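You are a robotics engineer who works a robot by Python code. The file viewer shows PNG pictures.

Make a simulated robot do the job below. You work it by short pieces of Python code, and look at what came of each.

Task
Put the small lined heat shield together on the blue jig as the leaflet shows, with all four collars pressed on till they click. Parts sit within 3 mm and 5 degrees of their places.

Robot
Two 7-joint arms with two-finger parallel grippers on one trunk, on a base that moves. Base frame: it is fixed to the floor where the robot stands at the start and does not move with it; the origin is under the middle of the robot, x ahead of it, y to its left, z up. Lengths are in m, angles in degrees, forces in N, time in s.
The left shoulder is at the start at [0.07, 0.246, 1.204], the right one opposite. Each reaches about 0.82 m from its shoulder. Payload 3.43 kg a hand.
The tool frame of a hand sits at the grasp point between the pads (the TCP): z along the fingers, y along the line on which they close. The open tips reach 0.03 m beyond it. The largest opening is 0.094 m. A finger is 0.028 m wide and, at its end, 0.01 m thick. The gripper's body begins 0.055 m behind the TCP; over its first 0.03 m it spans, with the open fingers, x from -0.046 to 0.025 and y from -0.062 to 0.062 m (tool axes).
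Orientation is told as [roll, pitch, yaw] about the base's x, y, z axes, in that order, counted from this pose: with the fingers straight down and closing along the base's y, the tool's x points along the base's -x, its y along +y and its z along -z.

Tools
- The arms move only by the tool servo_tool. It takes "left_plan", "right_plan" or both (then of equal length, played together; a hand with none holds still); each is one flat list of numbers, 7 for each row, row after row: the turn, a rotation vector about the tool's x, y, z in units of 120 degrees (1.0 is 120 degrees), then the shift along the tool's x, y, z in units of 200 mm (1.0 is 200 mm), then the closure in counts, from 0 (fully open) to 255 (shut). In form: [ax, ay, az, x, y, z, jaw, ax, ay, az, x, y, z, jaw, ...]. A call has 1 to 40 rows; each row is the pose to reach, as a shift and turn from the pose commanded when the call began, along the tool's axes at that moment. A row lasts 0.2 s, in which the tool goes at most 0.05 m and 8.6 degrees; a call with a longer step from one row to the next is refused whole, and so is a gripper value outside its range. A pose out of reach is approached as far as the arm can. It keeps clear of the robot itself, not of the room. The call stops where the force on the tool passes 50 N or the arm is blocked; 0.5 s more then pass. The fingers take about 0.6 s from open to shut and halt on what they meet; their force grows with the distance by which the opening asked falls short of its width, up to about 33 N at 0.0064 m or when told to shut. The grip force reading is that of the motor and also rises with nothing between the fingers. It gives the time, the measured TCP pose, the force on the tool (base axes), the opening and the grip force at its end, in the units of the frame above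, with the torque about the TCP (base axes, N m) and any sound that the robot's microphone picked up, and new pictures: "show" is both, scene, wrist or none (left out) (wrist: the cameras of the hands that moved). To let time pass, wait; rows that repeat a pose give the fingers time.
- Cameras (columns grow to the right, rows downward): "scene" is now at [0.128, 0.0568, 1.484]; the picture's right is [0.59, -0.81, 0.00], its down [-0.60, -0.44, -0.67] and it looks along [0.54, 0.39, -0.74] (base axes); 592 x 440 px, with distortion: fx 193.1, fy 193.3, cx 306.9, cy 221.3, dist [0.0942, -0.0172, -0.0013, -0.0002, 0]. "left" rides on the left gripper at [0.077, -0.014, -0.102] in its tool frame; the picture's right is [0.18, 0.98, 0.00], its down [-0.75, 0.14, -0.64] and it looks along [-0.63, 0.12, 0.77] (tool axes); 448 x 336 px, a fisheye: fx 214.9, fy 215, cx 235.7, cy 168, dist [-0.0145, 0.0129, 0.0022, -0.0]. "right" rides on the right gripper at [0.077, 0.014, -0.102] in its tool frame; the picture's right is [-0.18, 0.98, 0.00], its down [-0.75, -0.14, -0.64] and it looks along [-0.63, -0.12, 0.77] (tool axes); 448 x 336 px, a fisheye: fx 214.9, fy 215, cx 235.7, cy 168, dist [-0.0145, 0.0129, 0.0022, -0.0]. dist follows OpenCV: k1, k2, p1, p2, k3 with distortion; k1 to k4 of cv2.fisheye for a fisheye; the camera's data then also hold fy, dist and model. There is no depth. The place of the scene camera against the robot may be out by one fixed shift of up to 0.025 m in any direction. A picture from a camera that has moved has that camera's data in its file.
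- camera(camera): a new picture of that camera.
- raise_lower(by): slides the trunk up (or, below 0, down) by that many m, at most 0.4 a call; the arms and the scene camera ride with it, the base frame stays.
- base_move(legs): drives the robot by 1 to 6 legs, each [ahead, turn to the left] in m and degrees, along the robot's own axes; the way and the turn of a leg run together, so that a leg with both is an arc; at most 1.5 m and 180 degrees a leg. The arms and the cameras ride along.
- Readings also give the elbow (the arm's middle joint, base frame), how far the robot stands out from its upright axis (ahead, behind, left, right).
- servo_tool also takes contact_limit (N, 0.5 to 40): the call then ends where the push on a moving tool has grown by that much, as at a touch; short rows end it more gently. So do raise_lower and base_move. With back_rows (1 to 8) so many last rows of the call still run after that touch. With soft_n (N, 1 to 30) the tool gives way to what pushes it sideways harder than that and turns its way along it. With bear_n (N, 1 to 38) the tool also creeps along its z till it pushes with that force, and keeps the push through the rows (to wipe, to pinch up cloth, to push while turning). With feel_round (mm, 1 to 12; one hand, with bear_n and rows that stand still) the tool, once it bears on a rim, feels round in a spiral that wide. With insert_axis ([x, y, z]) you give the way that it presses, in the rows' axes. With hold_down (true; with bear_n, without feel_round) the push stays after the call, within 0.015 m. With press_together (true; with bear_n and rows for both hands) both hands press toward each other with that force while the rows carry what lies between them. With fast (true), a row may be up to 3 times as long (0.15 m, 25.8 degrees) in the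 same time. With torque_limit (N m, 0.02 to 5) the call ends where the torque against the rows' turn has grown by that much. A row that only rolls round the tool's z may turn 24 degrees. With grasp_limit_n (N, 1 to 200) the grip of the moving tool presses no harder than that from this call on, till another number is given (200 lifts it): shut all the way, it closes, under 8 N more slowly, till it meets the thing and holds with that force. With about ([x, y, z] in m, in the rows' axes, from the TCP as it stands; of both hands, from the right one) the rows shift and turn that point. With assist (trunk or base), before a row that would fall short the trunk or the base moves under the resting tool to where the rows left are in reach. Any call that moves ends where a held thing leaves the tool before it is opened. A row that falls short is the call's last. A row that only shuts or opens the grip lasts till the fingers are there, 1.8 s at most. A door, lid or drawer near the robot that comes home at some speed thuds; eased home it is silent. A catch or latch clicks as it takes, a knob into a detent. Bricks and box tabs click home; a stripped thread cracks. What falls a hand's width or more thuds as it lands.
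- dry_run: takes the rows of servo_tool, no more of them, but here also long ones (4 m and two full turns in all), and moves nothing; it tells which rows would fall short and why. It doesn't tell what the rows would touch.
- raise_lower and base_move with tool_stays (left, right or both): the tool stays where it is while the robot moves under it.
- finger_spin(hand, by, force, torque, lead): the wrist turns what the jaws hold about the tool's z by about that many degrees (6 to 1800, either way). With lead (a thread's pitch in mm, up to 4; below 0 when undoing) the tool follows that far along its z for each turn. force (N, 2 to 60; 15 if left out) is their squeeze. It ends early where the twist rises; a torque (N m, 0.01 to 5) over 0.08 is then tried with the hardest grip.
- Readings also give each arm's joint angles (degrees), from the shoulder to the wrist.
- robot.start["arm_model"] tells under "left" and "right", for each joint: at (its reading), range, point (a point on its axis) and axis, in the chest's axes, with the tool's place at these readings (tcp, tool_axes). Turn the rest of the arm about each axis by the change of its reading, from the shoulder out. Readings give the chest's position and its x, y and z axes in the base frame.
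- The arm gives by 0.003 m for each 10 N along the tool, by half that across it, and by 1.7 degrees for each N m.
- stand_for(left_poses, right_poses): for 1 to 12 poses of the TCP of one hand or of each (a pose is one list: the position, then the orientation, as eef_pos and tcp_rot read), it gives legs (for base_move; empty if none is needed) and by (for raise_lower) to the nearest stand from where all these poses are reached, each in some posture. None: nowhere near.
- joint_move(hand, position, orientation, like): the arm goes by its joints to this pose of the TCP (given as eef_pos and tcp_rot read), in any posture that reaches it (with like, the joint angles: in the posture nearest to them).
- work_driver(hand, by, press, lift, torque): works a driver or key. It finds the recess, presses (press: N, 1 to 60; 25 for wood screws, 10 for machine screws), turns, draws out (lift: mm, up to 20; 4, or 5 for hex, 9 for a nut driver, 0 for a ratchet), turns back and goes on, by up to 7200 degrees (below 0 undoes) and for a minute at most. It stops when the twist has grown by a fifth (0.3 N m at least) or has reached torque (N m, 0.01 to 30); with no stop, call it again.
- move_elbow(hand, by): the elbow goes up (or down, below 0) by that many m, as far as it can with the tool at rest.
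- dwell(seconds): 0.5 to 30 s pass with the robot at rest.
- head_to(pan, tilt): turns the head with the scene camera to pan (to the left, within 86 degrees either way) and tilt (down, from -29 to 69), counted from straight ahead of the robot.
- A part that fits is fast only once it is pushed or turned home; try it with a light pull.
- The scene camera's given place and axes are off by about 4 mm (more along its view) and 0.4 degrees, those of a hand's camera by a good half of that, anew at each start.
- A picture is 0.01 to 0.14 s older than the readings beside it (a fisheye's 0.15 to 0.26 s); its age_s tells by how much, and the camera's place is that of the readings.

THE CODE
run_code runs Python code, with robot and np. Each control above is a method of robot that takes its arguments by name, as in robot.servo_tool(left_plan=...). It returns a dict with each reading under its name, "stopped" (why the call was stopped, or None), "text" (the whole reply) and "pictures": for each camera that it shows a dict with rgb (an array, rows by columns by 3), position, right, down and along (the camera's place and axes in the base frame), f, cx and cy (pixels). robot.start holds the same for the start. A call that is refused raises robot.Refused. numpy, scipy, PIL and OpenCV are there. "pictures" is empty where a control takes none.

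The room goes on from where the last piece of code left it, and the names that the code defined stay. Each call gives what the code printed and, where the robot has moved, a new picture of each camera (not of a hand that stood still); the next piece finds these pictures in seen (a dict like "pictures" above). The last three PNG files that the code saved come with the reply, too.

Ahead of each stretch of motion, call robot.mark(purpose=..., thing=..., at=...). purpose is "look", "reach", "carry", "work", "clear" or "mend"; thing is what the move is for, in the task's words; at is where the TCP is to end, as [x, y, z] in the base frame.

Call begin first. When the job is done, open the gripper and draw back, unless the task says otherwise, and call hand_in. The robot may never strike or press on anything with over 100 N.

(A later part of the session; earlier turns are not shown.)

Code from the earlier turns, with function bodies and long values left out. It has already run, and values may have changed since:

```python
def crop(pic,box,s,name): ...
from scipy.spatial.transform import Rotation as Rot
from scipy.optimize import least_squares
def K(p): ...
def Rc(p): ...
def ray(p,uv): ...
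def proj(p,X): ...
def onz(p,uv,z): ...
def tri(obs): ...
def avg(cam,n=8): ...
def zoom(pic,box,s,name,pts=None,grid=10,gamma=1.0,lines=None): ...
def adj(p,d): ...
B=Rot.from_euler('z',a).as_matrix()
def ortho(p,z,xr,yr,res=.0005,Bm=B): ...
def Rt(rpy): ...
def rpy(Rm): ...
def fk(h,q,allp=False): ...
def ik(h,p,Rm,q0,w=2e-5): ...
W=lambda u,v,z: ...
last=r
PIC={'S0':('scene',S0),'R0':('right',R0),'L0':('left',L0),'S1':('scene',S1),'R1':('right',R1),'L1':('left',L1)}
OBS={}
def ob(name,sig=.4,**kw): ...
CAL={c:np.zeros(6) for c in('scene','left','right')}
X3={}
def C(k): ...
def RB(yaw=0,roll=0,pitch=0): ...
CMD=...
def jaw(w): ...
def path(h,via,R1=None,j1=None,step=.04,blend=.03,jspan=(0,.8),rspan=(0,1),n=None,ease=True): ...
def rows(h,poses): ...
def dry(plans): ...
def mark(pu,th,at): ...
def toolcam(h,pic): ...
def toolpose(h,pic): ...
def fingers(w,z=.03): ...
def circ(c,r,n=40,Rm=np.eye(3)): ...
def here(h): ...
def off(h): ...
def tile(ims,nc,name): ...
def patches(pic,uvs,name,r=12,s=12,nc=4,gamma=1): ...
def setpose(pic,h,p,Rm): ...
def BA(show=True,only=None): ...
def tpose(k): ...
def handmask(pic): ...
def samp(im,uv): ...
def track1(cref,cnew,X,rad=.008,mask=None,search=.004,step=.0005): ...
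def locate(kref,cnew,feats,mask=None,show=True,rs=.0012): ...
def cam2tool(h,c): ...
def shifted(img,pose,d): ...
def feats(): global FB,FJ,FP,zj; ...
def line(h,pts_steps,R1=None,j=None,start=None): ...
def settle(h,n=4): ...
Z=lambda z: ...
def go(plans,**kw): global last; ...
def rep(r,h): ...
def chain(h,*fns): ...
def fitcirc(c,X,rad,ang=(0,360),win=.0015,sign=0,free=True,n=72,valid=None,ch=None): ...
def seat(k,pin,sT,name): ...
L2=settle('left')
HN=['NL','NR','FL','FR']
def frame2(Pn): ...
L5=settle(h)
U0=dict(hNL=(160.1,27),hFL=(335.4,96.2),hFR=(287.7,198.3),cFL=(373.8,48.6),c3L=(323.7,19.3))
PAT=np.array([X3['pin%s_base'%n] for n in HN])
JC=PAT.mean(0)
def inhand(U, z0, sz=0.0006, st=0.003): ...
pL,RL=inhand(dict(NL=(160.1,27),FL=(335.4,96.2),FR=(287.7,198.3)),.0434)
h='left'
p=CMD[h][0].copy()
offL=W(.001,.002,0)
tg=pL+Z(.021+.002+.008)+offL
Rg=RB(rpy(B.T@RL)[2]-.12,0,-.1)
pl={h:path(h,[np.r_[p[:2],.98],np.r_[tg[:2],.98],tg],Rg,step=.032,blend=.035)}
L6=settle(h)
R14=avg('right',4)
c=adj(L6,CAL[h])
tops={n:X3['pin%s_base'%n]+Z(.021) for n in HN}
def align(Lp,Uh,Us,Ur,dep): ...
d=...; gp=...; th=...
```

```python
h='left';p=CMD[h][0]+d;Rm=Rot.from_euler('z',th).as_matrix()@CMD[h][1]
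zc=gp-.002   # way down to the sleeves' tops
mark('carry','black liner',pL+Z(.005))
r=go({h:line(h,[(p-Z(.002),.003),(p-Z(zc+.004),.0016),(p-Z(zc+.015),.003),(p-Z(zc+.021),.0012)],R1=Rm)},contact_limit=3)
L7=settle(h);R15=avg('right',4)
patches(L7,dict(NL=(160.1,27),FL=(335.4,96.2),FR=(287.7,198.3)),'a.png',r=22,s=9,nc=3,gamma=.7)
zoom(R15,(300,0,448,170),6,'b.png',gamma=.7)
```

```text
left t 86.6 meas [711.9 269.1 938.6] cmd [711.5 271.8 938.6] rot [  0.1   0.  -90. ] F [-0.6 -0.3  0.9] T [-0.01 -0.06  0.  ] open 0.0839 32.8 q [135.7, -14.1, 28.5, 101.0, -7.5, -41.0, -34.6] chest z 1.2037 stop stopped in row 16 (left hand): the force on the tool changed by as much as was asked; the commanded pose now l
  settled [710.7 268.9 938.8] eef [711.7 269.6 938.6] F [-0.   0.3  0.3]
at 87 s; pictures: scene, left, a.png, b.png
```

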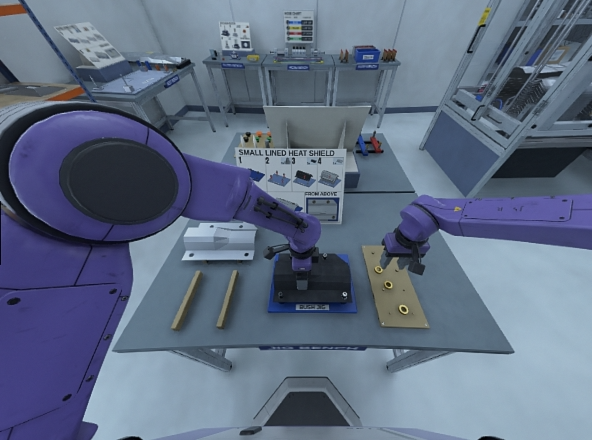

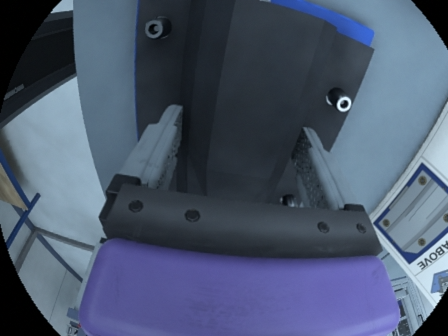

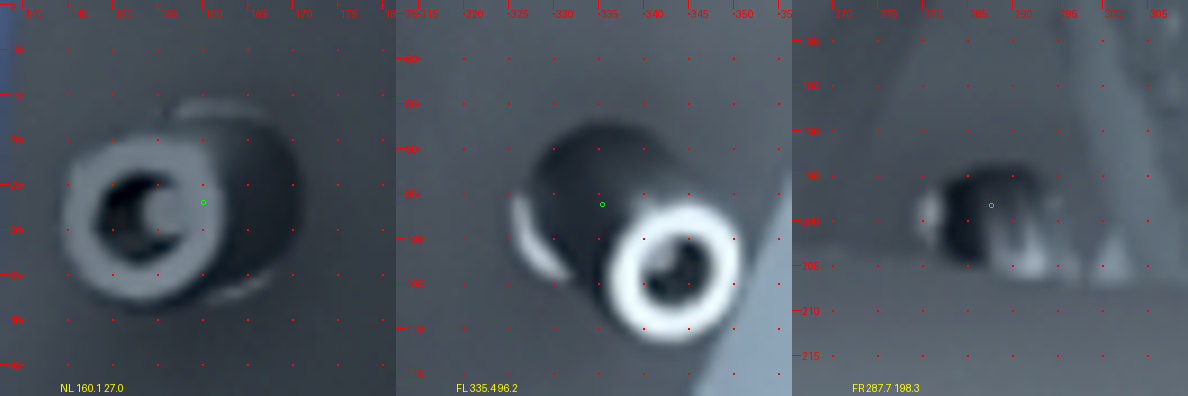

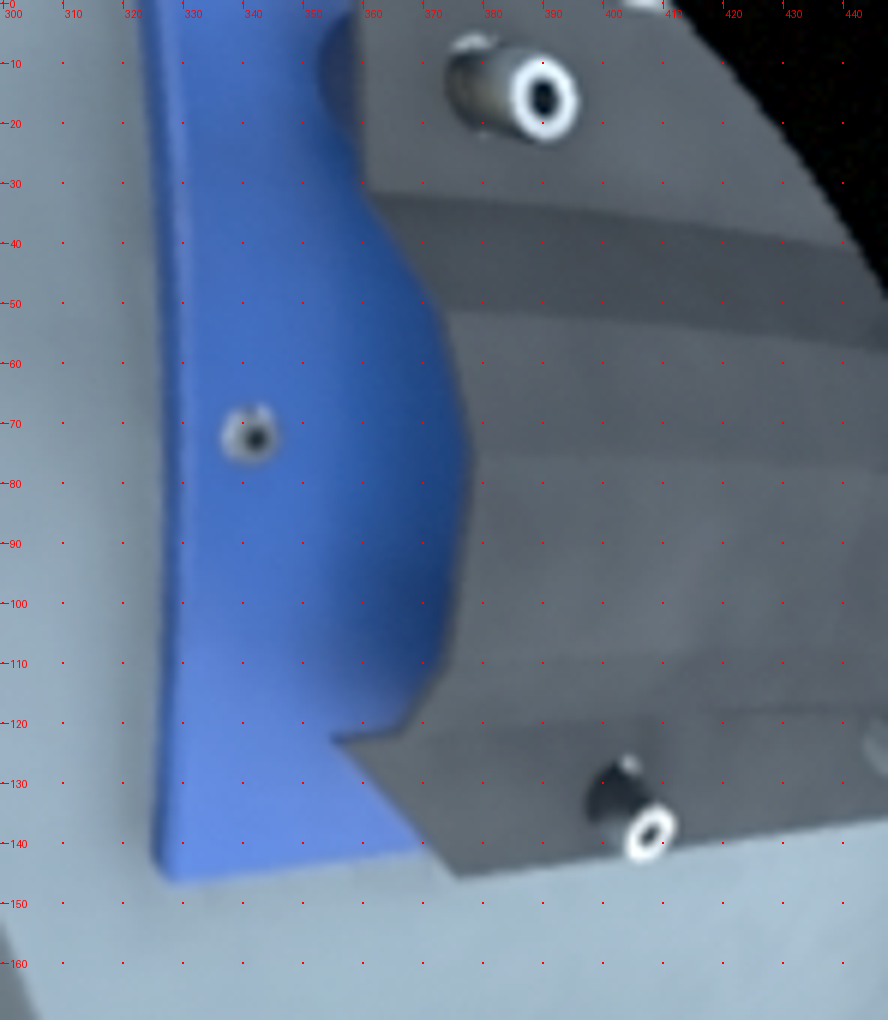

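```python
h='left';p=CMD[h][0].copy()
mark('clear','black liner',p+Z(.05))
go({h:[[p,CMD[h][1],0]]})
tg=W(.8667+.0005,.600+.002,.968)
mark('reach','silver shell',W(.8667,.600,.919))
pl={h:path(h,[np.r_[p[:2],1.005],np.r_[tg[:2],1.0],tg],RB(-90.15),blend=.025)};dry(pl)
r=go(pl)
L8=settle(h);PIC['L8']=(h,L8);c=C('L8');R16=avg('right',4)
zoom(L8,(90,0,390,230),4,'a.png',grid=20,pts=[proj(c,X3[n]) for n in X3 if n.startswith(('sh_'))])
tile([zoom(R15,(340,0,430,160),6,None,gamma=.7),zoom(R16,(340,0,430,160),6,None,gamma=.7)],2,'b.png')
for n in HN:
    X,rad,e=fitcirc(c,X3['sh_h'+n],.0075,win=.0025,sign=1);print(n,(X@B*1000).round(1),((X-X3['sh_h'+n])@B*1000).round(1),round(rad*1000,2),round(e,2),proj(c,X))
```

```text
left t 87.7 meas [711.6 269.7 938.5] cmd [711.5 271.8 938.6] rot [  0.1   0.  -90. ] F [-0.2  0.6 -0.9] T [0.01 0.03 0.  ] open 0.0937 0.1 q [135.8, -14.0, 28.5, 101.1, -7.5, -40.8, -34.6] chest z 1.2037 stop 
    {'left_mean force': [0.25, -0.16, 0.09], 'right_mean force': [-0.2, 0.48, -0.02]}
every row is in reach
left t 91.3 meas [867.2 600.5 965.7] cmd [867.2 602.  968. ] rot [  0.   -0.1 -90. ] F [-0.1 -0.7 -0.3] T [0.   0.01 0.  ] open 0.0937 0.1 q [123.4, 23.6, 12.5, 72.2, -11.4, -64.3, -67.9] chest z 1.2038 stop 
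  settled [866.8 600.7 965.3] eef [867.  600.7 965.6] F [ 0.1  0.4 -0.1]
NL [802.4 663.8 875.5] [1.2 0.1 0. ] 7.67 0.08 [177.78110581  25.16853373]
NR [801.2 474.8 875.5] [0.7 0.9 0. ] 7.6 0.29 [170.07864976 184.37903739]
FL [933.6 638.4 875.5] [0.9 0.2 0. ] 7.55 0.13 [315.68666556  79.2665857 ]
FR [933.  523.9 875.5] [0.7 0.4 0. ] 7.34 0.14 [280.67518785 170.02971554]
at 92 s; pictures: scene, left, a.png, b.png
```

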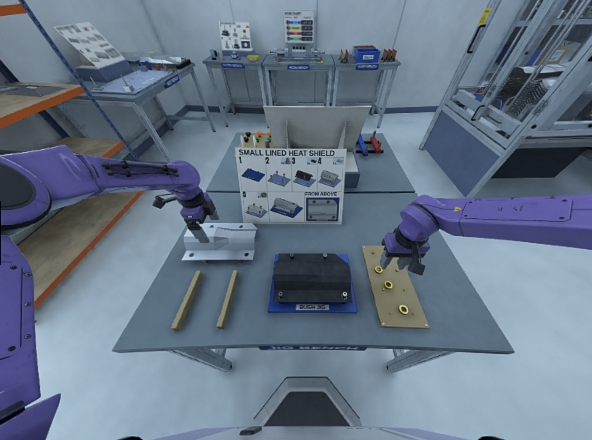

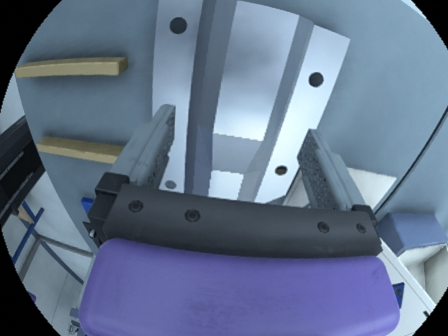

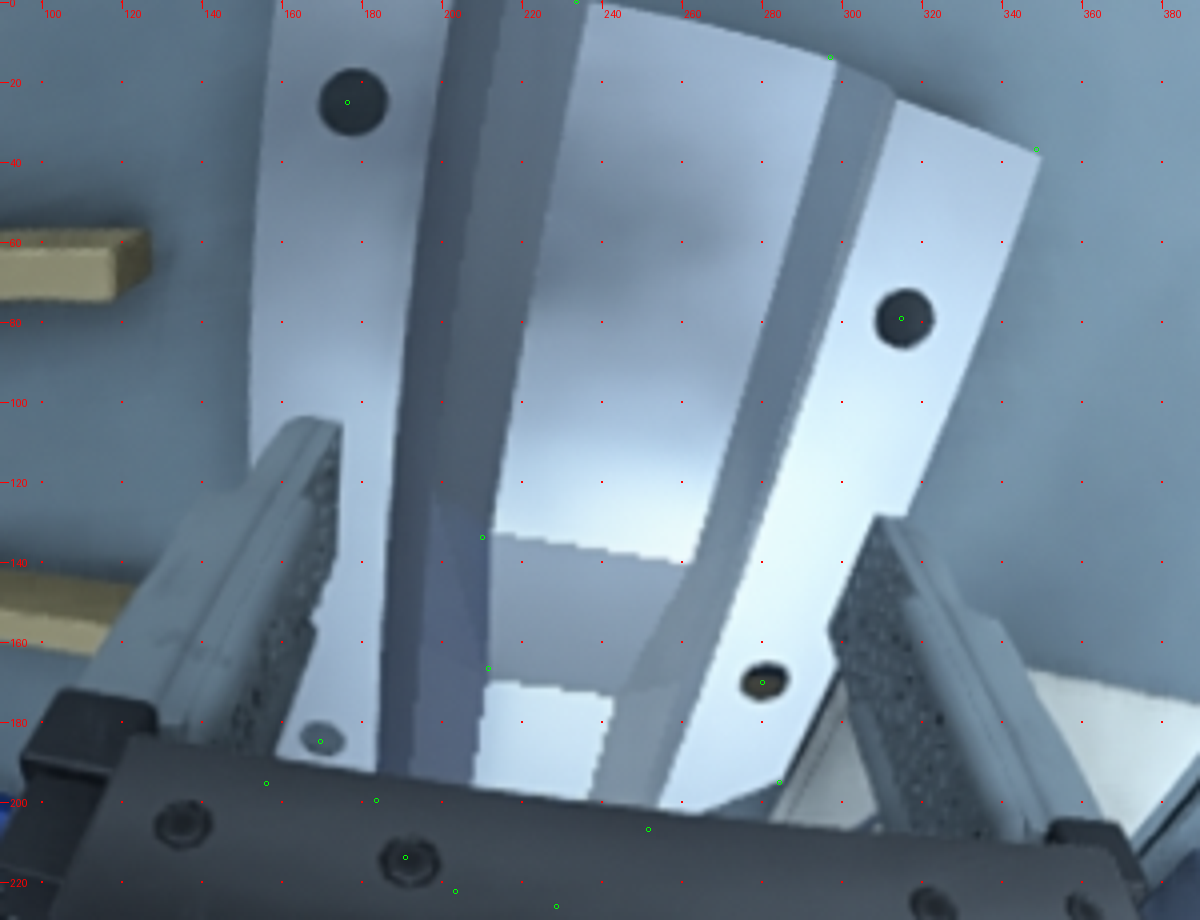

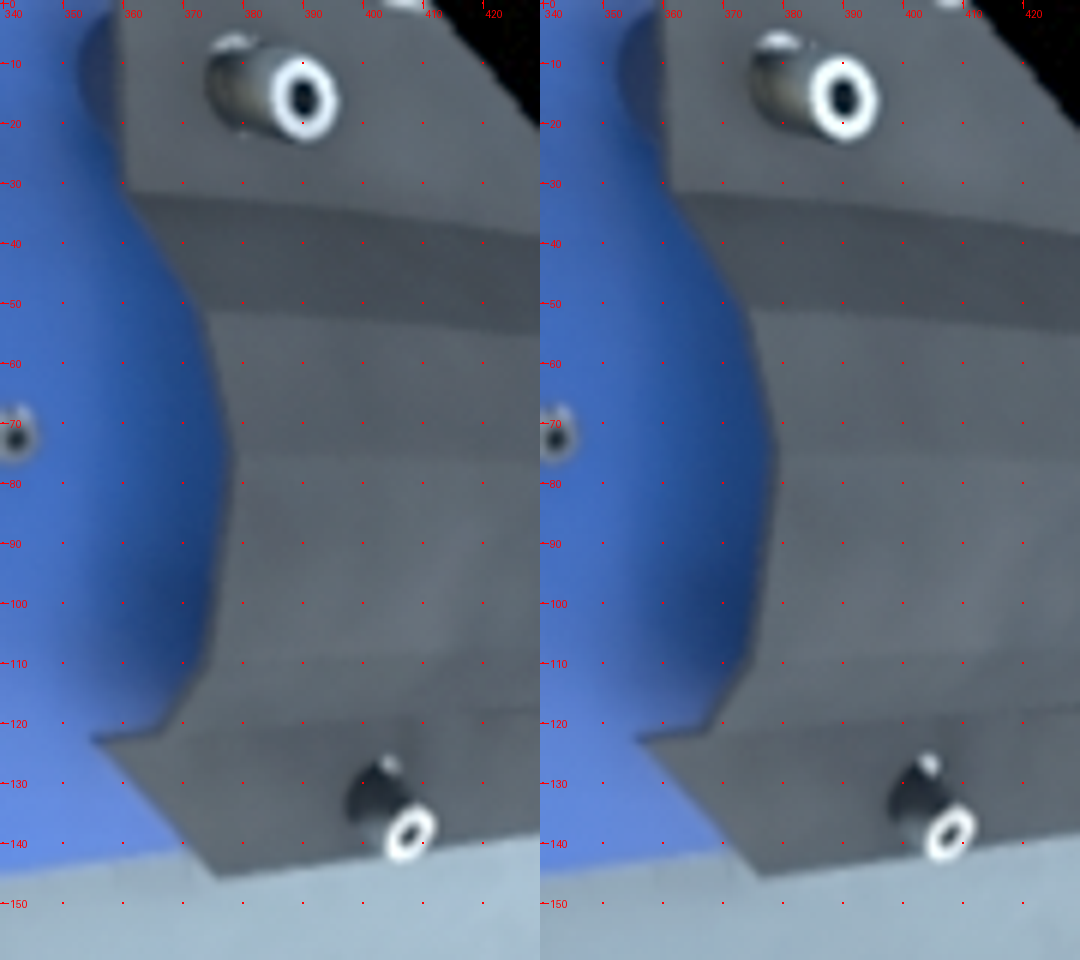

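```python
c=C('L8')
for n in HN:
    X,rad,e=fitcirc(c,X3['sh_h'+n],.0075,win=.0025,sign=1);ob('sh_h'+n,sig=.2,L8=proj(c,X))
BA(only=('sh_h','pin'));feats();PAT=np.array([X3['pin%s_base'%n] for n in HN]);JC=PAT.mean(0);tops={n:X3['pin%s_base'%n]+Z(.021) for n in HN}
cs,ths=frame2([X3['sh_h'+n] for n in HN]);tp,tR=tpose('L8');print(tp@B*1000,rpy(B.T@tR))
h='left';tg=W(cs[0],.599,.9185);mark('reach','silver shell',tg)
p=CMD[h][0]+tg-tp;Rm=CMD[h][1]
r=go({h:path(h,[p+Z(.03),p],step=.015,blend=.01)+[[p,Rm,0],[p,Rm,jaw(.09)],[p,Rm,jaw(.086)],[p,Rm,255]]})
L9=avg(h,4);zg=(toolpose(h,L9)[0][2]+r['left_eef_pos'][2])/2;print(zg)
if .078<r['left_opening']<.091:
    mark('carry','silver shell',W(.7121,.27,.939))
    r=go({h:path(h,[p+Z(.025)],step=.008)})
    L10=settle(h)
    tile([zoom(q,(135,0,390,215),3,None,grid=20) for q in(L9,L10)],2,'a.png')
```

```text
scene [-4.9  1.7  6.  -1.8  5.3 -3.4] [1.8 1.9 1.4 2.3 2.1 1.4]
left [-4.1  0.3  0.7 -4.6  3.4  1.6] [0.4 0.5 1.  1.9 1.6 1.3]
right [ 1.5  0.1 -0.4 -4.5  0.3 -1.7] [0.3 0.5 1.  1.7 1.2 1.1]
rms 0.5027708871589823 fing [-0.5  0.6 -0. ]
pinNL_tip [646.3 334.6 902.7] [0.6 0.5 1. ] 0.5
pinNL_base [646.3 334.6 886.1] [0.6 0.5 1. ] 0.2
pinFR_tip [778.  194.6 902.7] [0.6 0.4 1. ] 0.3
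pinFR_base [778.  194.6 886.1] [0.6 0.4 1. ] 0.6
pinFL_base [778.2 309.9 886.1] [0.6 0.4 1. ] 0.5
sh_hNR [800.7 474.1 875.1] [0.6 0.5 1. ] 0.3
pinNR_base [646.4 145.3 886.2] [0.6 0.4 1. ] 0.8
sh_hNL [801.8 663.8 875.1] [0.7 0.6 1. ] 0.2
sh_hFR [932.9 523.5 875.1] [0.7 0.6 1. ] 0.3
sh_hFL [933.4 638.4 875.1] [0.7 0.7 1. ] 0.2
pinNR_tip [646.4 145.3 902.6] [0.6 0.4 1. ] 0.4
pinFL_tip [778.2 309.9 902.7] [0.6 0.4 1. ] 0.3
centre [867.2 574.9 875.1] jig [712.2 246.1 886.1] turn vs jig -0.23 res [[0.1, 0.1], [-0.3, -0.3], [-0.0, -0.0], [0.1, 0.3]]
[866.37898554 600.72990821 965.52732294] [  0.01786529   0.04959401 -90.10560286]
left t 94.6 meas [867.8 598.5 922.9] cmd [868.  600.3 921. ] rot [  0.1  -0.1 -90. ] F [ 1.6 -0.6  3.4] T [-0.01  0.08  0.  ] open 0.0824 31.9 q [117.2, 22.9, 13.1, 69.8, -12.7, -59.6, -69.6] chest z 1.2038 stop 
    {'left_mean force': [0.61, 0.14, 1.59], 'right_mean force': [0.26, 0.07, 0.05]}
0.9216288921007199
left t 96.4 meas [868.1 599.1 954.4] cmd [868.  600.3 946. ] rot [  0.2   0.  -90. ] F [-2.9 -1.2 17.7] T [0.06 0.4  0.05] open 0.0154 1.7 q [121.3, 23.1, 12.8, 71.1, -11.6, -62.9, -68.5] chest z 1.2055 stop stopped in row 5 (left hand): the held thing left the tool; the commanded pose is now the measured one
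  settled [866.8 597.9 953.2] eef [867.7 598.9 953.9] F [-2.2 -0.4 11. ]
at 97 s; pictures: scene, left, a.png
```

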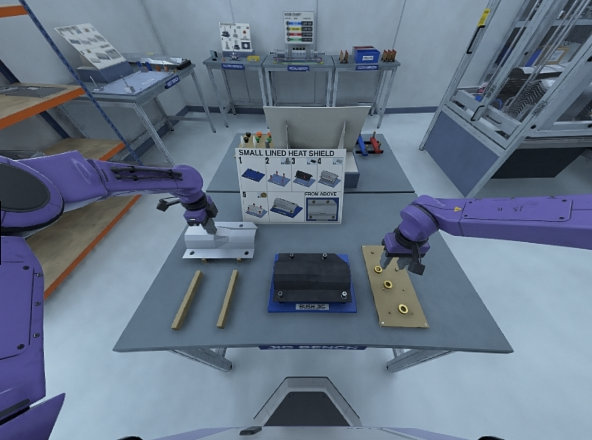

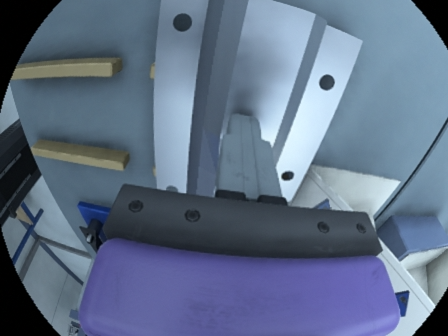

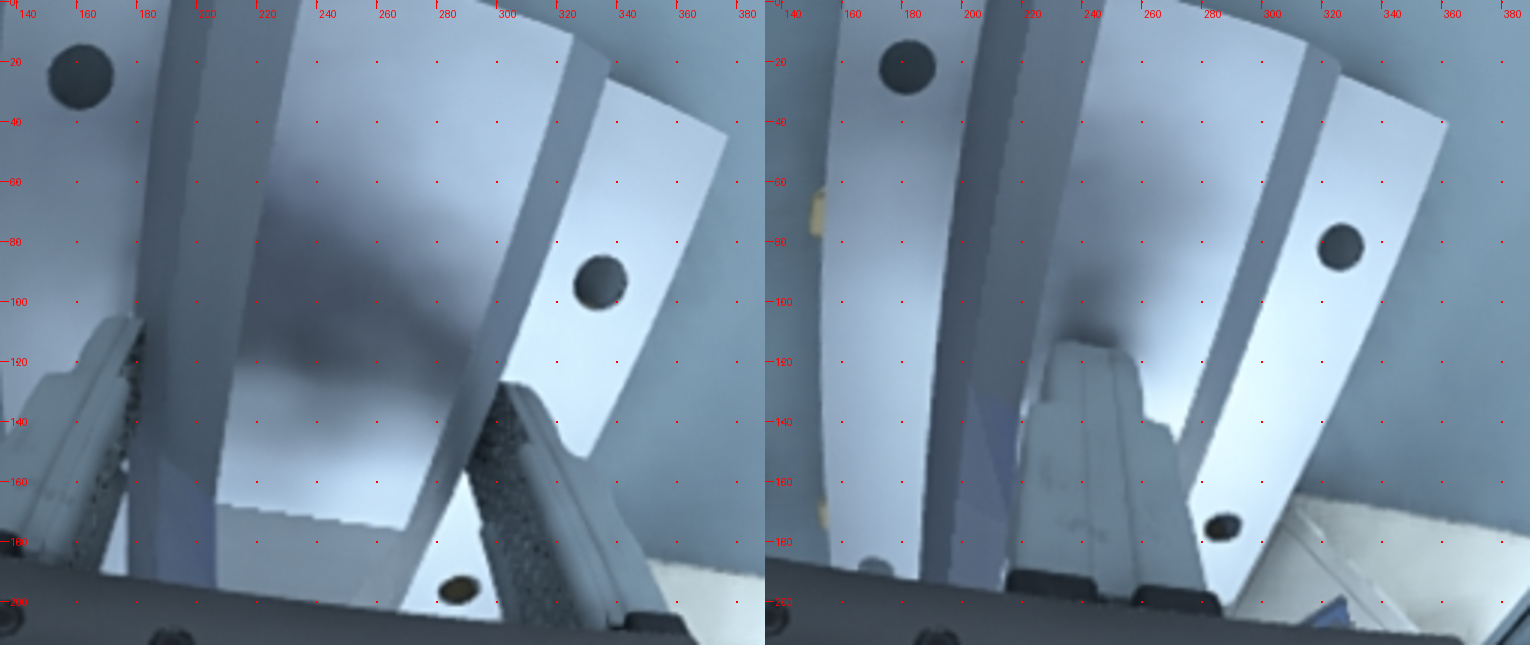

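```python
c=adj(L10,CAL['left']);zs=X3['sh_hNL'][2];Hs={}
for n,u in dict(NL=(182,22),FL=(326.3,82),FR=(287,175.3)).items():
    X,rad,e=fitcirc(c,onz(c,u,zs),.0075,win=.0025,sign=1);Hs[n]=X;print(n,(X@B*1000).round(1),((X-X3['sh_h'+n])@B*1000).round(1),round(rad*1000,2),round(e,2))
for n in X3:
    if n.startswith('sh_') and not n.startswith('sh_h'):print(n,(X3[n]@B*1000).round(1))
print('cFL L8',onz(C('L8'),(350,38.6),zs)@B*1000,'L10',onz(c,(362.7,40),zs)@B*1000)
# the trunk's column, seen by the left camera
for u in((122,82),(122,128)): print('column foot',[(onz(C('L2'),u,z)@B).round(2) for z in(.15,.25,.35)])
qR=np.array(last['right_joint angles']);qL=np.array(last['left_joint angles'])
def standtest(d,t):
    a=np.radians(t);st=np.array([.27+d*np.sinc(a/np.pi),.255+d*(1-np.cos(a))/max(a,1e-9),1.204]);Rz=Rot.from_euler('z',a).as_matrix();print('stand',st.round(3),t)
    for h,q,ps in(('right',qR,[(.8,.2,1.,-45),(.873,.428,1.,-90),(.873,.428,.9,-90),(.712,.106,1.,-90),(.712,.106,.92,-90),(.622,-.031,.888,0),(.821,-.055,.888,0),(.646,.335,.93,0),(.778,.31,.93,0),(.646,.145,.93,0),(.646,.145,1.0,0)]),('left',qL,[(.873,.71,.896,-90),(.873,.703,1.,-90),(.712,.374,1.,-90),(.712,.374,.917,-90)])):
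        for p in ps:
            q,e=ik(h,Rz.T@(np.array(p[:3])-st),Rz.T@Rt([0,0,p[3]]),q);print('  ',h,p,q.round(0),round(e,4))
standtest(.06,12);standtest(.08,15)
print(robot.stand_for(left_poses=[list(W(*p))+[0,0,-78.7] for p in((.873,.71,.896),(.873,.703,1.),(.712,.374,.917))],right_poses=[list(W(*p))+[0,0,-78.7] for p in((.873,.434,.9),(.873,.434,1.),(.712,.106,.92))])['text'])
```

```text
NL [808.3 664.6 875.1] [6.6 0.9 0. ] 7.72 0.07
FL [939.6 638.5 875.1] [ 6.2  0.1 -0. ] 7.63 0.1
FR [938.3 523.8 875.1] [ 5.5  0.3 -0. ] 7.32 0.31
sh_cNR [780.3 448.2 875.1]
sh_cNL [781.3 688.6 875.3]
sh_fR [819.8 448.8 875.4]
sh_fL [819.7 689.5 874.8]
sh_1R [833.1 449.5 898.5]
sh_1L [833.8 688.8 907.1]
sh_2R [850.6 448.5 908.8]
sh_2L [846.6 688.1 922.7]
sh_3R [883.2 448.4 909.8]
sh_3L [887.1 688.8 922.8]
sh_farR [915.2 450.1 874.3]
sh_cFL [952.3 689.4 875.5]
sh_cFR [953.  482.5 875.3]
sh_2a [846.2 587.1 922.1]
sh_2b [851.6 541.1 906.9]
cFL L8 [953.77777823 688.377726   875.1133329 ] L10 [960.26096076 688.69523576 875.1133329 ]
column foot [array([0.16, 0.34, 0.15]), array([0.21, 0.37, 0.25]), array([0.26, 0.41, 0.35])]
column foot [array([0.13, 0.08, 0.15]), array([0.19, 0.14, 0.25]), array([0.24, 0.21, 0.35])]
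stand [0.33  0.261 1.204] 12
   right (0.8, 0.2, 1.0, -45) [134.  32.  39. 115. 100.  66. -84.] 0.0
   right (0.873, 0.428, 1.0, -90) [111.  -9.  48.  56. 112.  82. -53.] 0.0
   right (0.873, 0.428, 0.9, -90) [ 99. -12.  45.  51. 110.  74. -50.] 0.0
   right (0.712, 0.106, 1.0, -90) [162.  32.  11. 140. 111.  48. -40.] 0.0
   right (0.712, 0.106, 0.92, -90) [145.  25.  10. 137.  99.  31. -22.] 0.0
   right (0.622, -0.031, 0.888, 0) [138.  12. -26. 141.  77. -11. -87.] 0.0337
   right (0.821, -0.055, 0.888, 0) [126.  -4. -31. 111.  66. -38. -47.] 0.0
   right (0.646, 0.335, 0.93, 0) [147. -20.  39. 119. -11. -28.  79.] 0.0001
   right (0.778, 0.31, 0.93, 0) [134.  -9.  27. 103. -14. -40.  68.] 0.0
   right (0.646, 0.145, 0.93, 0) [150.  -5.  16. 141. -11. -15.  47.] 0.0199
   right (0.646, 0.145, 1.0, 0) [167.  -5.  17. 141.  12. -36.  36.] 0.0301
   left (0.873, 0.71, 0.896, -90) [108.  20.  18.  59. -13. -63. -80.] 0.0
   left (0.873, 0.703, 1.0, -90) [122.  21.  17.  65.  -9. -73. -75.] 0.0
   left (0.712, 0.374, 1.0, -90) [149.  -8.  34. 114.  -6. -44. -43.] 0.0
   left (0.712, 0.374, 0.917, -90) [138. -15.  29. 111. -11. -31. -46.] 0.0
stand [0.349 0.265 1.204] 15
   right (0.8, 0.2, 1.0, -45) [137.  38.  36. 122.  96.  67. -79.] 0.0
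   right (0.873, 0.428, 1.0, -90) [115.  -2.  49.  69. 111.  78. -45.] 0.0
   right (0.873, 0.428, 0.9, -90) [104.  -5.  46.  64. 108.  68. -41.] 0.0
   right (0.712, 0.106, 1.0, -90) [165.  31.   6. 141. 117.  48. -45.] 0.0201
   right (0.712, 0.106, 0.92, -90) [148.  17.   3. 141. 112.  20. -24.] 0.0077
   right (0.622, -0.031, 0.888, 0) [129.   6. -34. 141.  95. -28. -96.] 0.0489
   right (0.821, -0.055, 0.888, 0) [123.  -6. -37. 117.  81. -41. -59.] 0.0
   right (0.646, 0.335, 0.93, 0) [150. -20.  40. 125. -10. -24.  80.] 0.0001
   right (0.778, 0.31, 0.93, 0) [138.  -8.  25. 110. -14. -35.  68.] 0.0
   right (0.646, 0.145, 0.93, 0) [150. -11.  13. 141.  14. -18.  27.] 0.0422
   right (0.646, 0.145, 1.0, 0) [167.  -9.  15. 141.  19. -41.  34.] 0.0535
   left (0.873, 0.71, 0.896, -90) [109.  18.  19.  62. -14. -61. -79.] 0.0
   left (0.873, 0.703, 1.0, -90) [123.  19.  19.  68. -10. -71. -75.] 0.0
   left (0.712, 0.374, 1.0, -90) [150. -10.  37. 115.  -6. -43. -43.] 0.0
   left (0.712, 0.374, 0.917, -90) [140. -18.  32. 112. -11. -31. -45.] 0.0
legs: [[0.0, 71.6], [0.2372, 0.0], [0.0, -71.6]]
by: 0.0
at 97 s; pictures: scene
```

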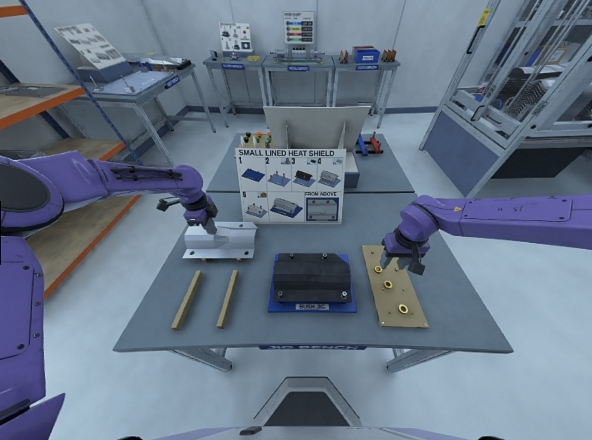

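```python
def drystand(d,t):
    a=np.radians(t);st=np.array([.27+d*np.sinc(a/np.pi),.255+d*(1-np.cos(a))/max(a,1e-9),0]);Rz=Rot.from_euler('z',a).as_matrix();s0=np.array([.27,.255,0])
    T=lambda u,v,z,y:[B@(s0+Rz.T@(np.array([u,v,z])-st)),RB(y-t),30.]
    Rr=[T(.8,.15,1.,-30),T(.84,.3,1.,-60),T(.873,.425,1.,-90),T(.873,.425,.9,-90),T(.873,.44,.9,-90),T(.873,.44,.99,-90),T(.79,.275,.99,-90),T(.712,.11,.99,-90),T(.712,.11,.92,-90),T(.712,.09,.96,-90),T(.696,-.009,.95,-45),T(.696,-.009,.888,0),T(.622,-.031,.888,0),T(.622,-.031,.96,0),T(.646,.145,.97,0),T(.646,.145,.93,0),T(.646,.335,.93,0),T(.778,.31,.99,0),T(.821,-.055,.888,0)]
    Ll=[T(.873,.65,.99,-90),T(.873,.71,.99,-90),T(.873,.71,.97,-90),T(.873,.71,.896,-90),T(.873,.70,.896,-90),T(.873,.70,.986,-90),T(.79,.535,.986,-90),T(.712,.37,.986,-90),T(.712,.37,.916,-90),T(.712,.39,.96,-90)]
    Ll+=[T(.712,.6,1.,-90)]*(len(Rr)-len(Ll))
    print(d,t);dry({'left':Ll,'right':Rr})
drystand(.04,9);drystand(.06,10);drystand(.02,14)
```

```text
0.04 9
right hand would fall short: row 13, 14, 15, 16, 17 (row 13: joint 4 at its end (1 is at the shoulder); short by 0.003 m and 0.0 degrees; another posture of the arm reaches the last pose; with assist the robot looks for a place from which the rows are in reach)
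0.06 10
right hand would fall short: row 13, 14, 15, 16, 17 (row 13: joint 4 at its end (1 is at the shoulder); short by 0.029 m and 0.0 degrees; another posture of the arm reaches the last pose; with assist the robot looks for a place from which the rows are in reach)
0.02 14
right hand would fall short: row 14, 15, 16, 17 (row 14: joint 4 at its end (1 is at the shoulder); short by 0.073 m and 0.0 degrees; another posture of the arm reaches the last pose; with assist the robot looks for a place from which the rows are in reach)
at 97 s; pictures: scene
```

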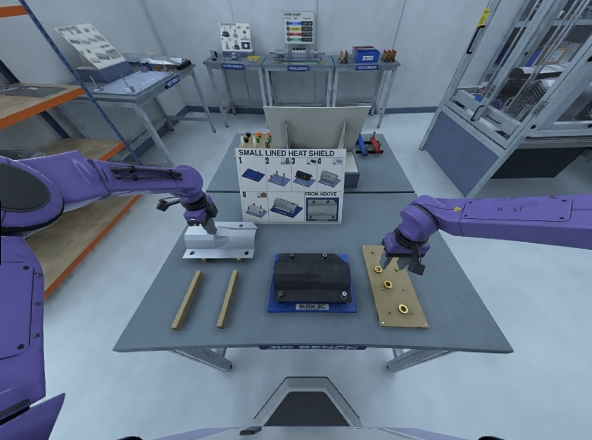

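```python
def reinit(h,r,j=None):
    cp,cR=here(h);Rm=Rot.from_matrix([cR,Rt(r[h+'_tcp_rot'])]).mean().as_matrix()
    CMD[h]=[(cp+np.array(r[h+'_eef_pos']))/2,Rm,CMD[h][2] if j is None else j];print(h,(CMD[h][0]@B*1000).round(1),rpy(B.T@Rm).round(2))
h='left';CMD[h][0]=W(.8675,.5987,.9515);CMD[h][2]=255.
p=CMD[h][0]+Z(.028)
mark('mend','silver shell',p)
r=go({h:path(h,[p],j1=jaw(.088),step=.01,jspan=(.5,1))})
mark('mend','silver shell',W(.848,.703,.98))
r=robot.base_move(legs=[[.05,10]]);print(r['stopped'],r['robot x, y, heading'])
r=robot.dwell(seconds=.5)
for h in('left','right'): reinit(h,r);rep(r,h)
L11=avg('left',4);R17=avg('right',4);S6=avg('scene',4)
c=adj(L11,CAL['left']);Hs['NR']=X3['sh_hNR']+W(.0052,.0008,0)
zoom(L11,(120,40,400,230),4,'a.png',grid=20,pts=[proj(c,X) for X in Hs.values()])
```

```text
left t 98.1 meas [868.1 600.6 975.9] cmd [867.5 598.7 979.5] rot [  0.1   0.  -90. ] F [-0.7 -1.5 -0.3] T [-0.02  0.02  0.01] open 0.0877 0.1 q [124.5, 23.3, 12.4, 72.2, -10.8, -65.4, -67.6] chest z 1.2053 stop 
None [0.2623, 0.3138, 21.4]
left [849.  701.5 975.3] [ -0.05  -0.04 -80.09]
left t 100.7 meas [849.5 702.  975.8] cmd [849.  701.5 975.3] rot [ -0.1  -0.1 -80.1] F [-0.2  1.   0.2] T [-0.01 -0.02  0.  ] open 0.0877 0.1 q [124.4, 23.2, 12.5, 72.0, -10.7, -65.6, -67.6] chest z 1.2034 stop 
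    {'left_mean force': [-0.18, -0.59, 0.2], 'right_mean force': [0.13, -0.02, -0.02]}
right [807.4  85.5 973.2] [ 0.21 -0.28  9.81]
right t 100.7 meas [807.5  85.5 973.1] cmd [807.4  85.5 973.2] rot [ 0.2 -0.3  9.8] F [-0.8 -0.9 -0.4] T [-0.03  0.01  0.  ] open 0.0406 0.1 q [135.3, 46.5, 29.0, 115.8, 91.2, 66.7, -150.9] chest z 1.2034 stop 
    {'left_mean force': [-0.18, -0.59, 0.2], 'right_mean force': [0.13, -0.02, -0.02]}
at 101 s; pictures: scene, right, left, a.png
```

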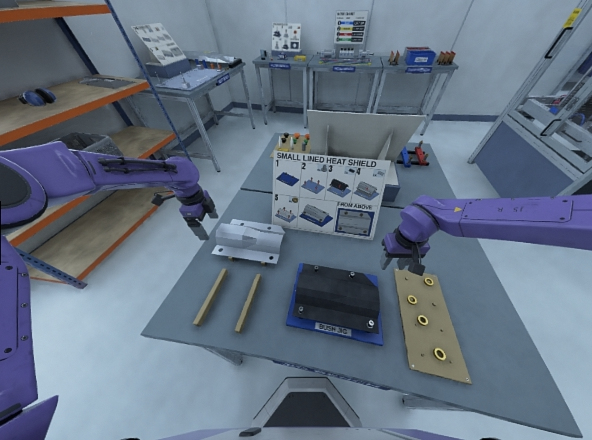

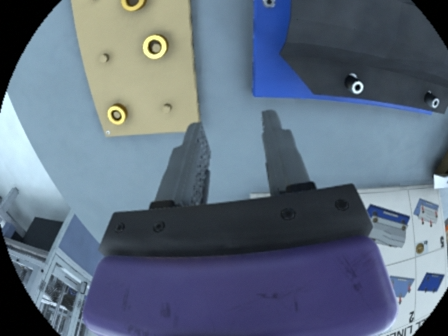

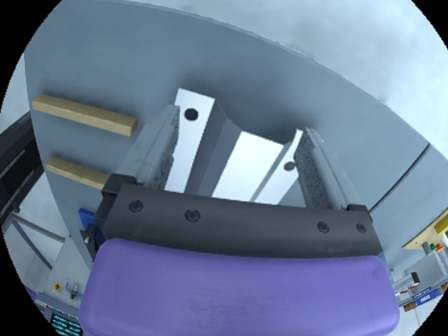

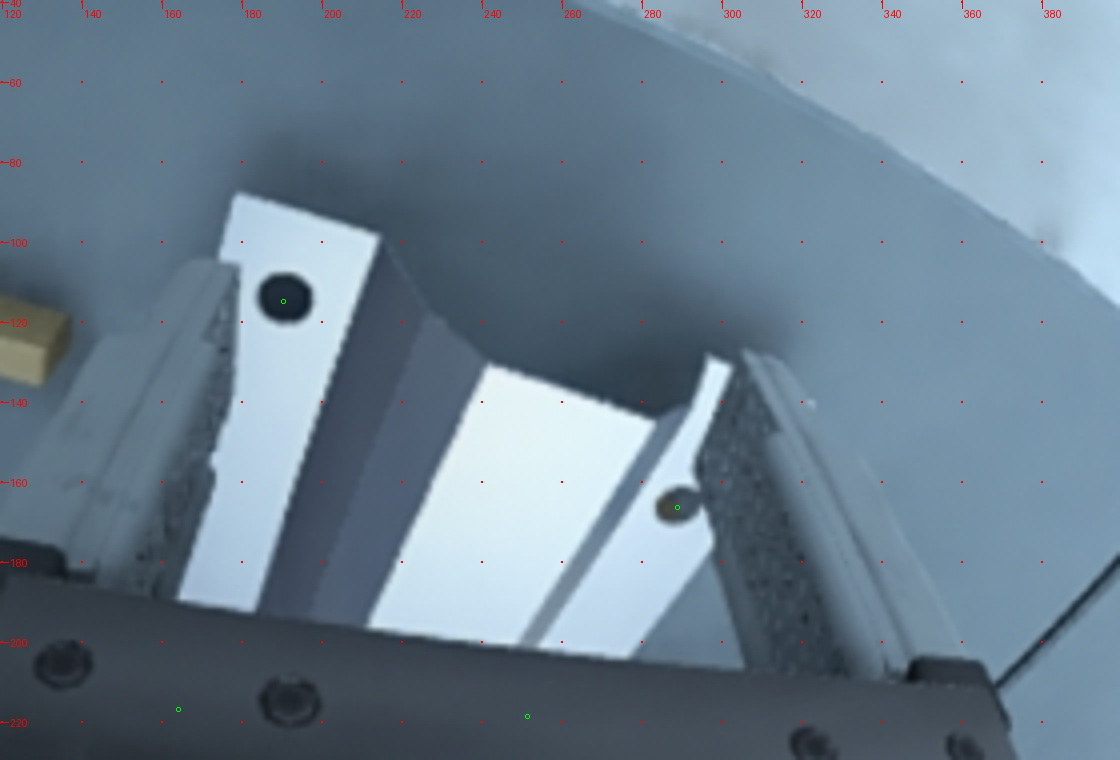

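```python
tl=W(.8745,.6892+.020,.896);tr=W(.8716,.4489-.020,.900)
pr_=path('right',[W(.82,.14,.995),np.r_[tr[:2],.99],tr],RB(-90.6),jaw(.08),blend=.04,rspan=(.03,.75),step=.035)
pl={'right':pr_,'left':path('left',[np.r_[tl[:2],.965],tl],RB(-90.6),blend=.015,rspan=(0,.4),n=len(pr_))}
print(len(pr_));dry(pl)
mark('mend','silver shell',tr)
r=go(pl)
L12=settle('left');R18=avg('right',4);print(toolpose('right',R18)[0]@B*1000)
cl_=adj(L12,CAL['left']);cr_=adj(R18,CAL['right'])
zoom(L12,(120,80,380,220),5,'a.png',grid=10,pts=[proj(cl_,X) for X in Hs.values()])
zoom(R18,(100,0,380,200),5,'b.png',grid=10,pts=[proj(cr_,X) for X in Hs.values()])
```

```text
24
every row is in reach
right t 105.9 meas [871.4 428.7 899.7] cmd [871.6 428.9 900. ] rot [  0.1   0.  -90.6] F [-0.3 -1.2  0.1] T [ 0.04 -0.03  0.03] open 0.0793 0.1 q [94.0, -17.4, 46.3, 38.9, 107.3, 79.2, -55.6] chest z 1.203 stop 
left t 105.9 meas [875.1 709.1 898.2] cmd [874.5 709.2 896. ] rot [ -0.2   0.1 -90.7] F [ 0.1 -0.5 -0.5] T [-0.    0.04  0.01] open 0.0877 0.0 q [107.4, 21.7, 17.8, 56.4, -11.5, -64.6, -80.9] chest z 1.203 stop 
  settled [874.6 709.5 897.3] eef [875.1 709.  898.2] F [ 0.1 -0.1 -0.2]
[872.59315571 429.47320589 899.57542455]
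at 106 s; pictures: scene, right, left, a.png, b.png
```

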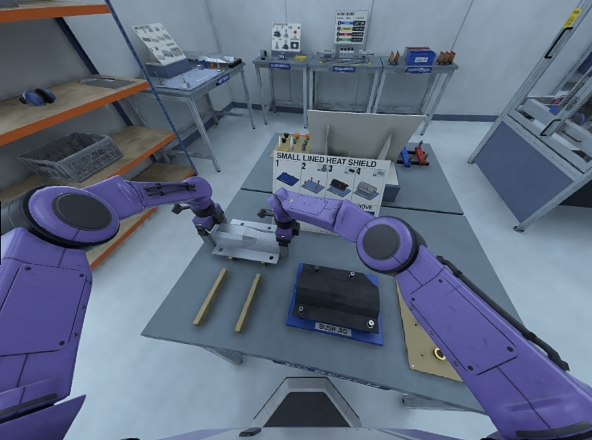

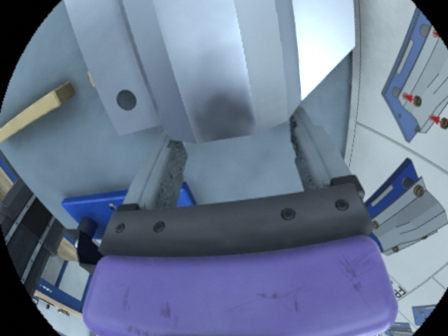

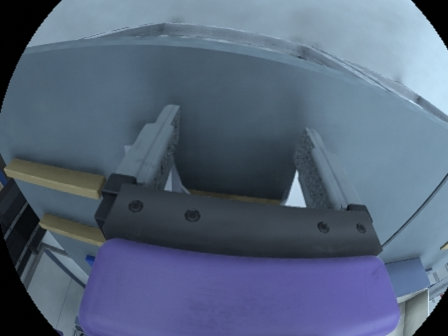

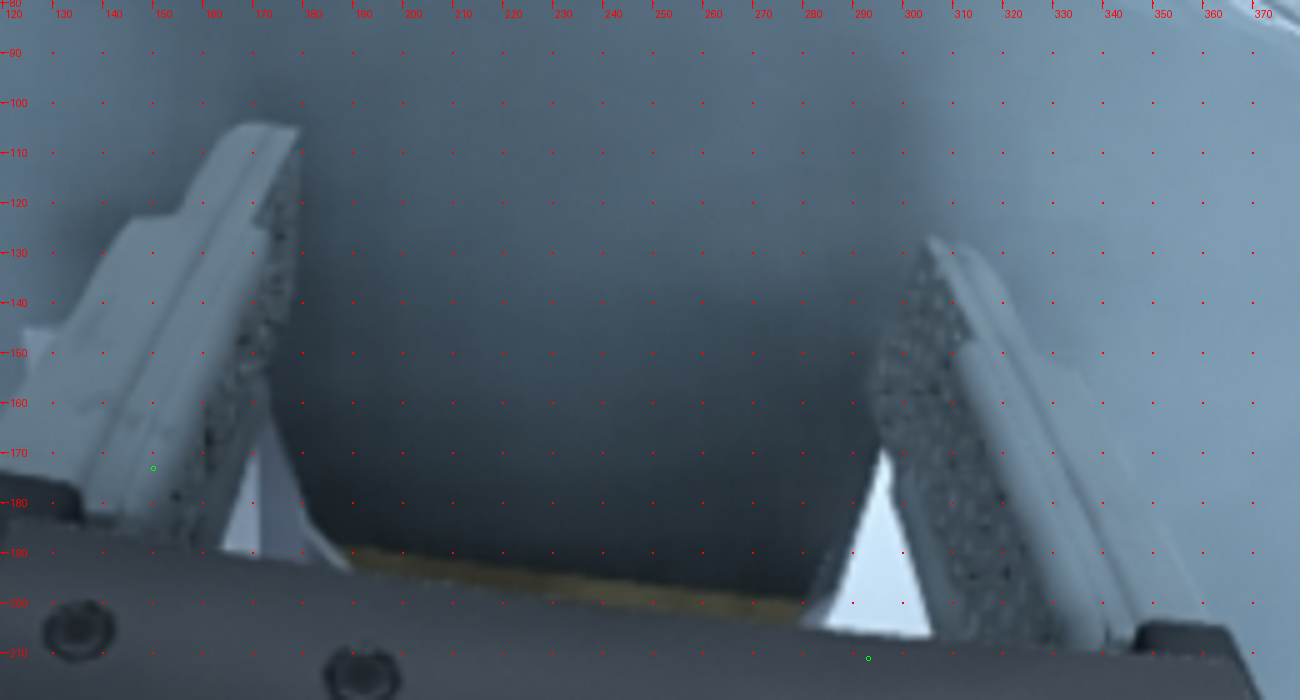

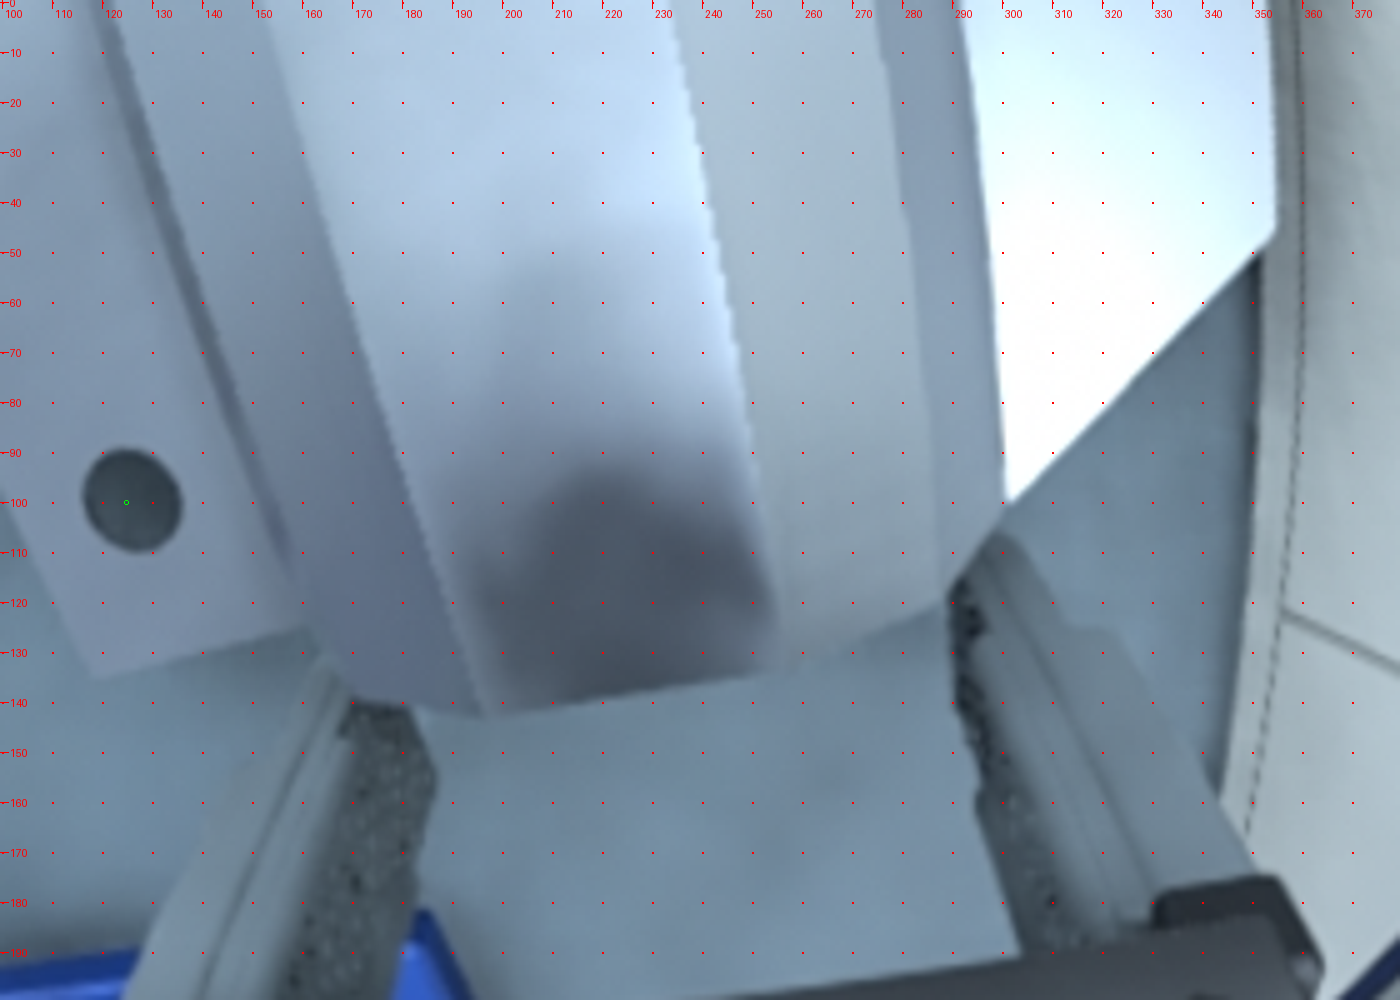

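```python
ax=B@Rot.from_euler('z',-.6,degrees=True).apply([0,1,0])
pl_=CMD['left'][0]-ax*.0062-Z(.001);pr_=CMD['right'][0]+ax*.006+W(.0005,0,0)
mark('reach','silver shell',pr_)
r=go({'left':[[CMD['left'][0]+(pl_-CMD['left'][0])*k/3]+CMD['left'][1:] for k in(1,2,3)],'right':[[CMD['right'][0]+(pr_-CMD['right'][0])*k/3]+CMD['right'][1:] for k in(1,2,3)]})
r=go({h:[list(CMD[h])]*5 for h in('left','right')},press_together=True,bear_n=18,about=[.134,0,0])
print([l for l in r['text'].split('\n') if not l.startswith(('left_','right_','chest','head','trunk','robot','stands'))])
L13=avg('left',4);R19=avg('right',4);S7=avg('scene',4)
for h,q in(('left',L13),('right',R19)):print(toolpose(h,q)[0]@B*1000)
zoom(R19,(100,0,380,200),4,'b.png',grid=10)
```

```text
left t 107.7 meas [875.5 702.9 895.7] cmd [874.4 703.  895. ] rot [ -0.2   0.1 -90.7] F [-0.7  0.   0.1] T [ 0.03 -0.01 -0.01] open 0.0877 0.0 q [107.6, 21.2, 17.7, 57.3, -11.7, -63.8, -80.3] chest z 1.203 stop 
right t 107.7 meas [872.1 433.3 900.9] cmd [872.2 434.9 900. ] rot [  0.1   0.  -90.6] F [ 0.6 -0.6 -0.2] T [ 0.02 -0.02  0.02] open 0.0793 0.0 q [93.2, -18.6, 46.2, 36.6, 107.2, 80.2, -56.5] chest z 1.203 stop 
left t 108.8 meas [873.9 704.4 896.5] cmd [873.9 704.4 896.5] rot [ -0.1   0.8 -90.3] F [ 2.8 18.   0.1] T [0.28 0.01 0.17] open 0.0877 0.2 q [108.1, 20.7, 17.0, 57.8, -12.3, -63.4, -79.4] chest z 1.203 stop 
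    {'left_mean force': [-1.46, 15.15, -0.61], 'right_mean force': [1.41, -15.37, 2.05]}
right t 108.8 meas [874.4 437.  899.7] cmd [874.4 437.  899.7] rot [  0.1  -0.6 -90.4] F [ -0.9 -18.1   2.6] T [-0.16  0.1   0.24] open 0.0793 0.1 q [91.7, -20.3, 45.6, 32.6, 106.7, 82.3, -58.8] chest z 1.203 stop 
    {'left_mean force': [-1.46, 15.15, -0.61], 'right_mean force': [1.41, -15.37, 2.05]}
['time_s: 108.8', "left joints allow a turn about the tool's z of: [110.0, -280.0]", "right joints allow a turn about the tool's z of: [230.0, -110.0]"]
[875.07759791 703.37078258 896.15907555]
[874.08645056 435.2054049  900.47586477]
at 109 s; pictures: scene, right, left, b.png
```

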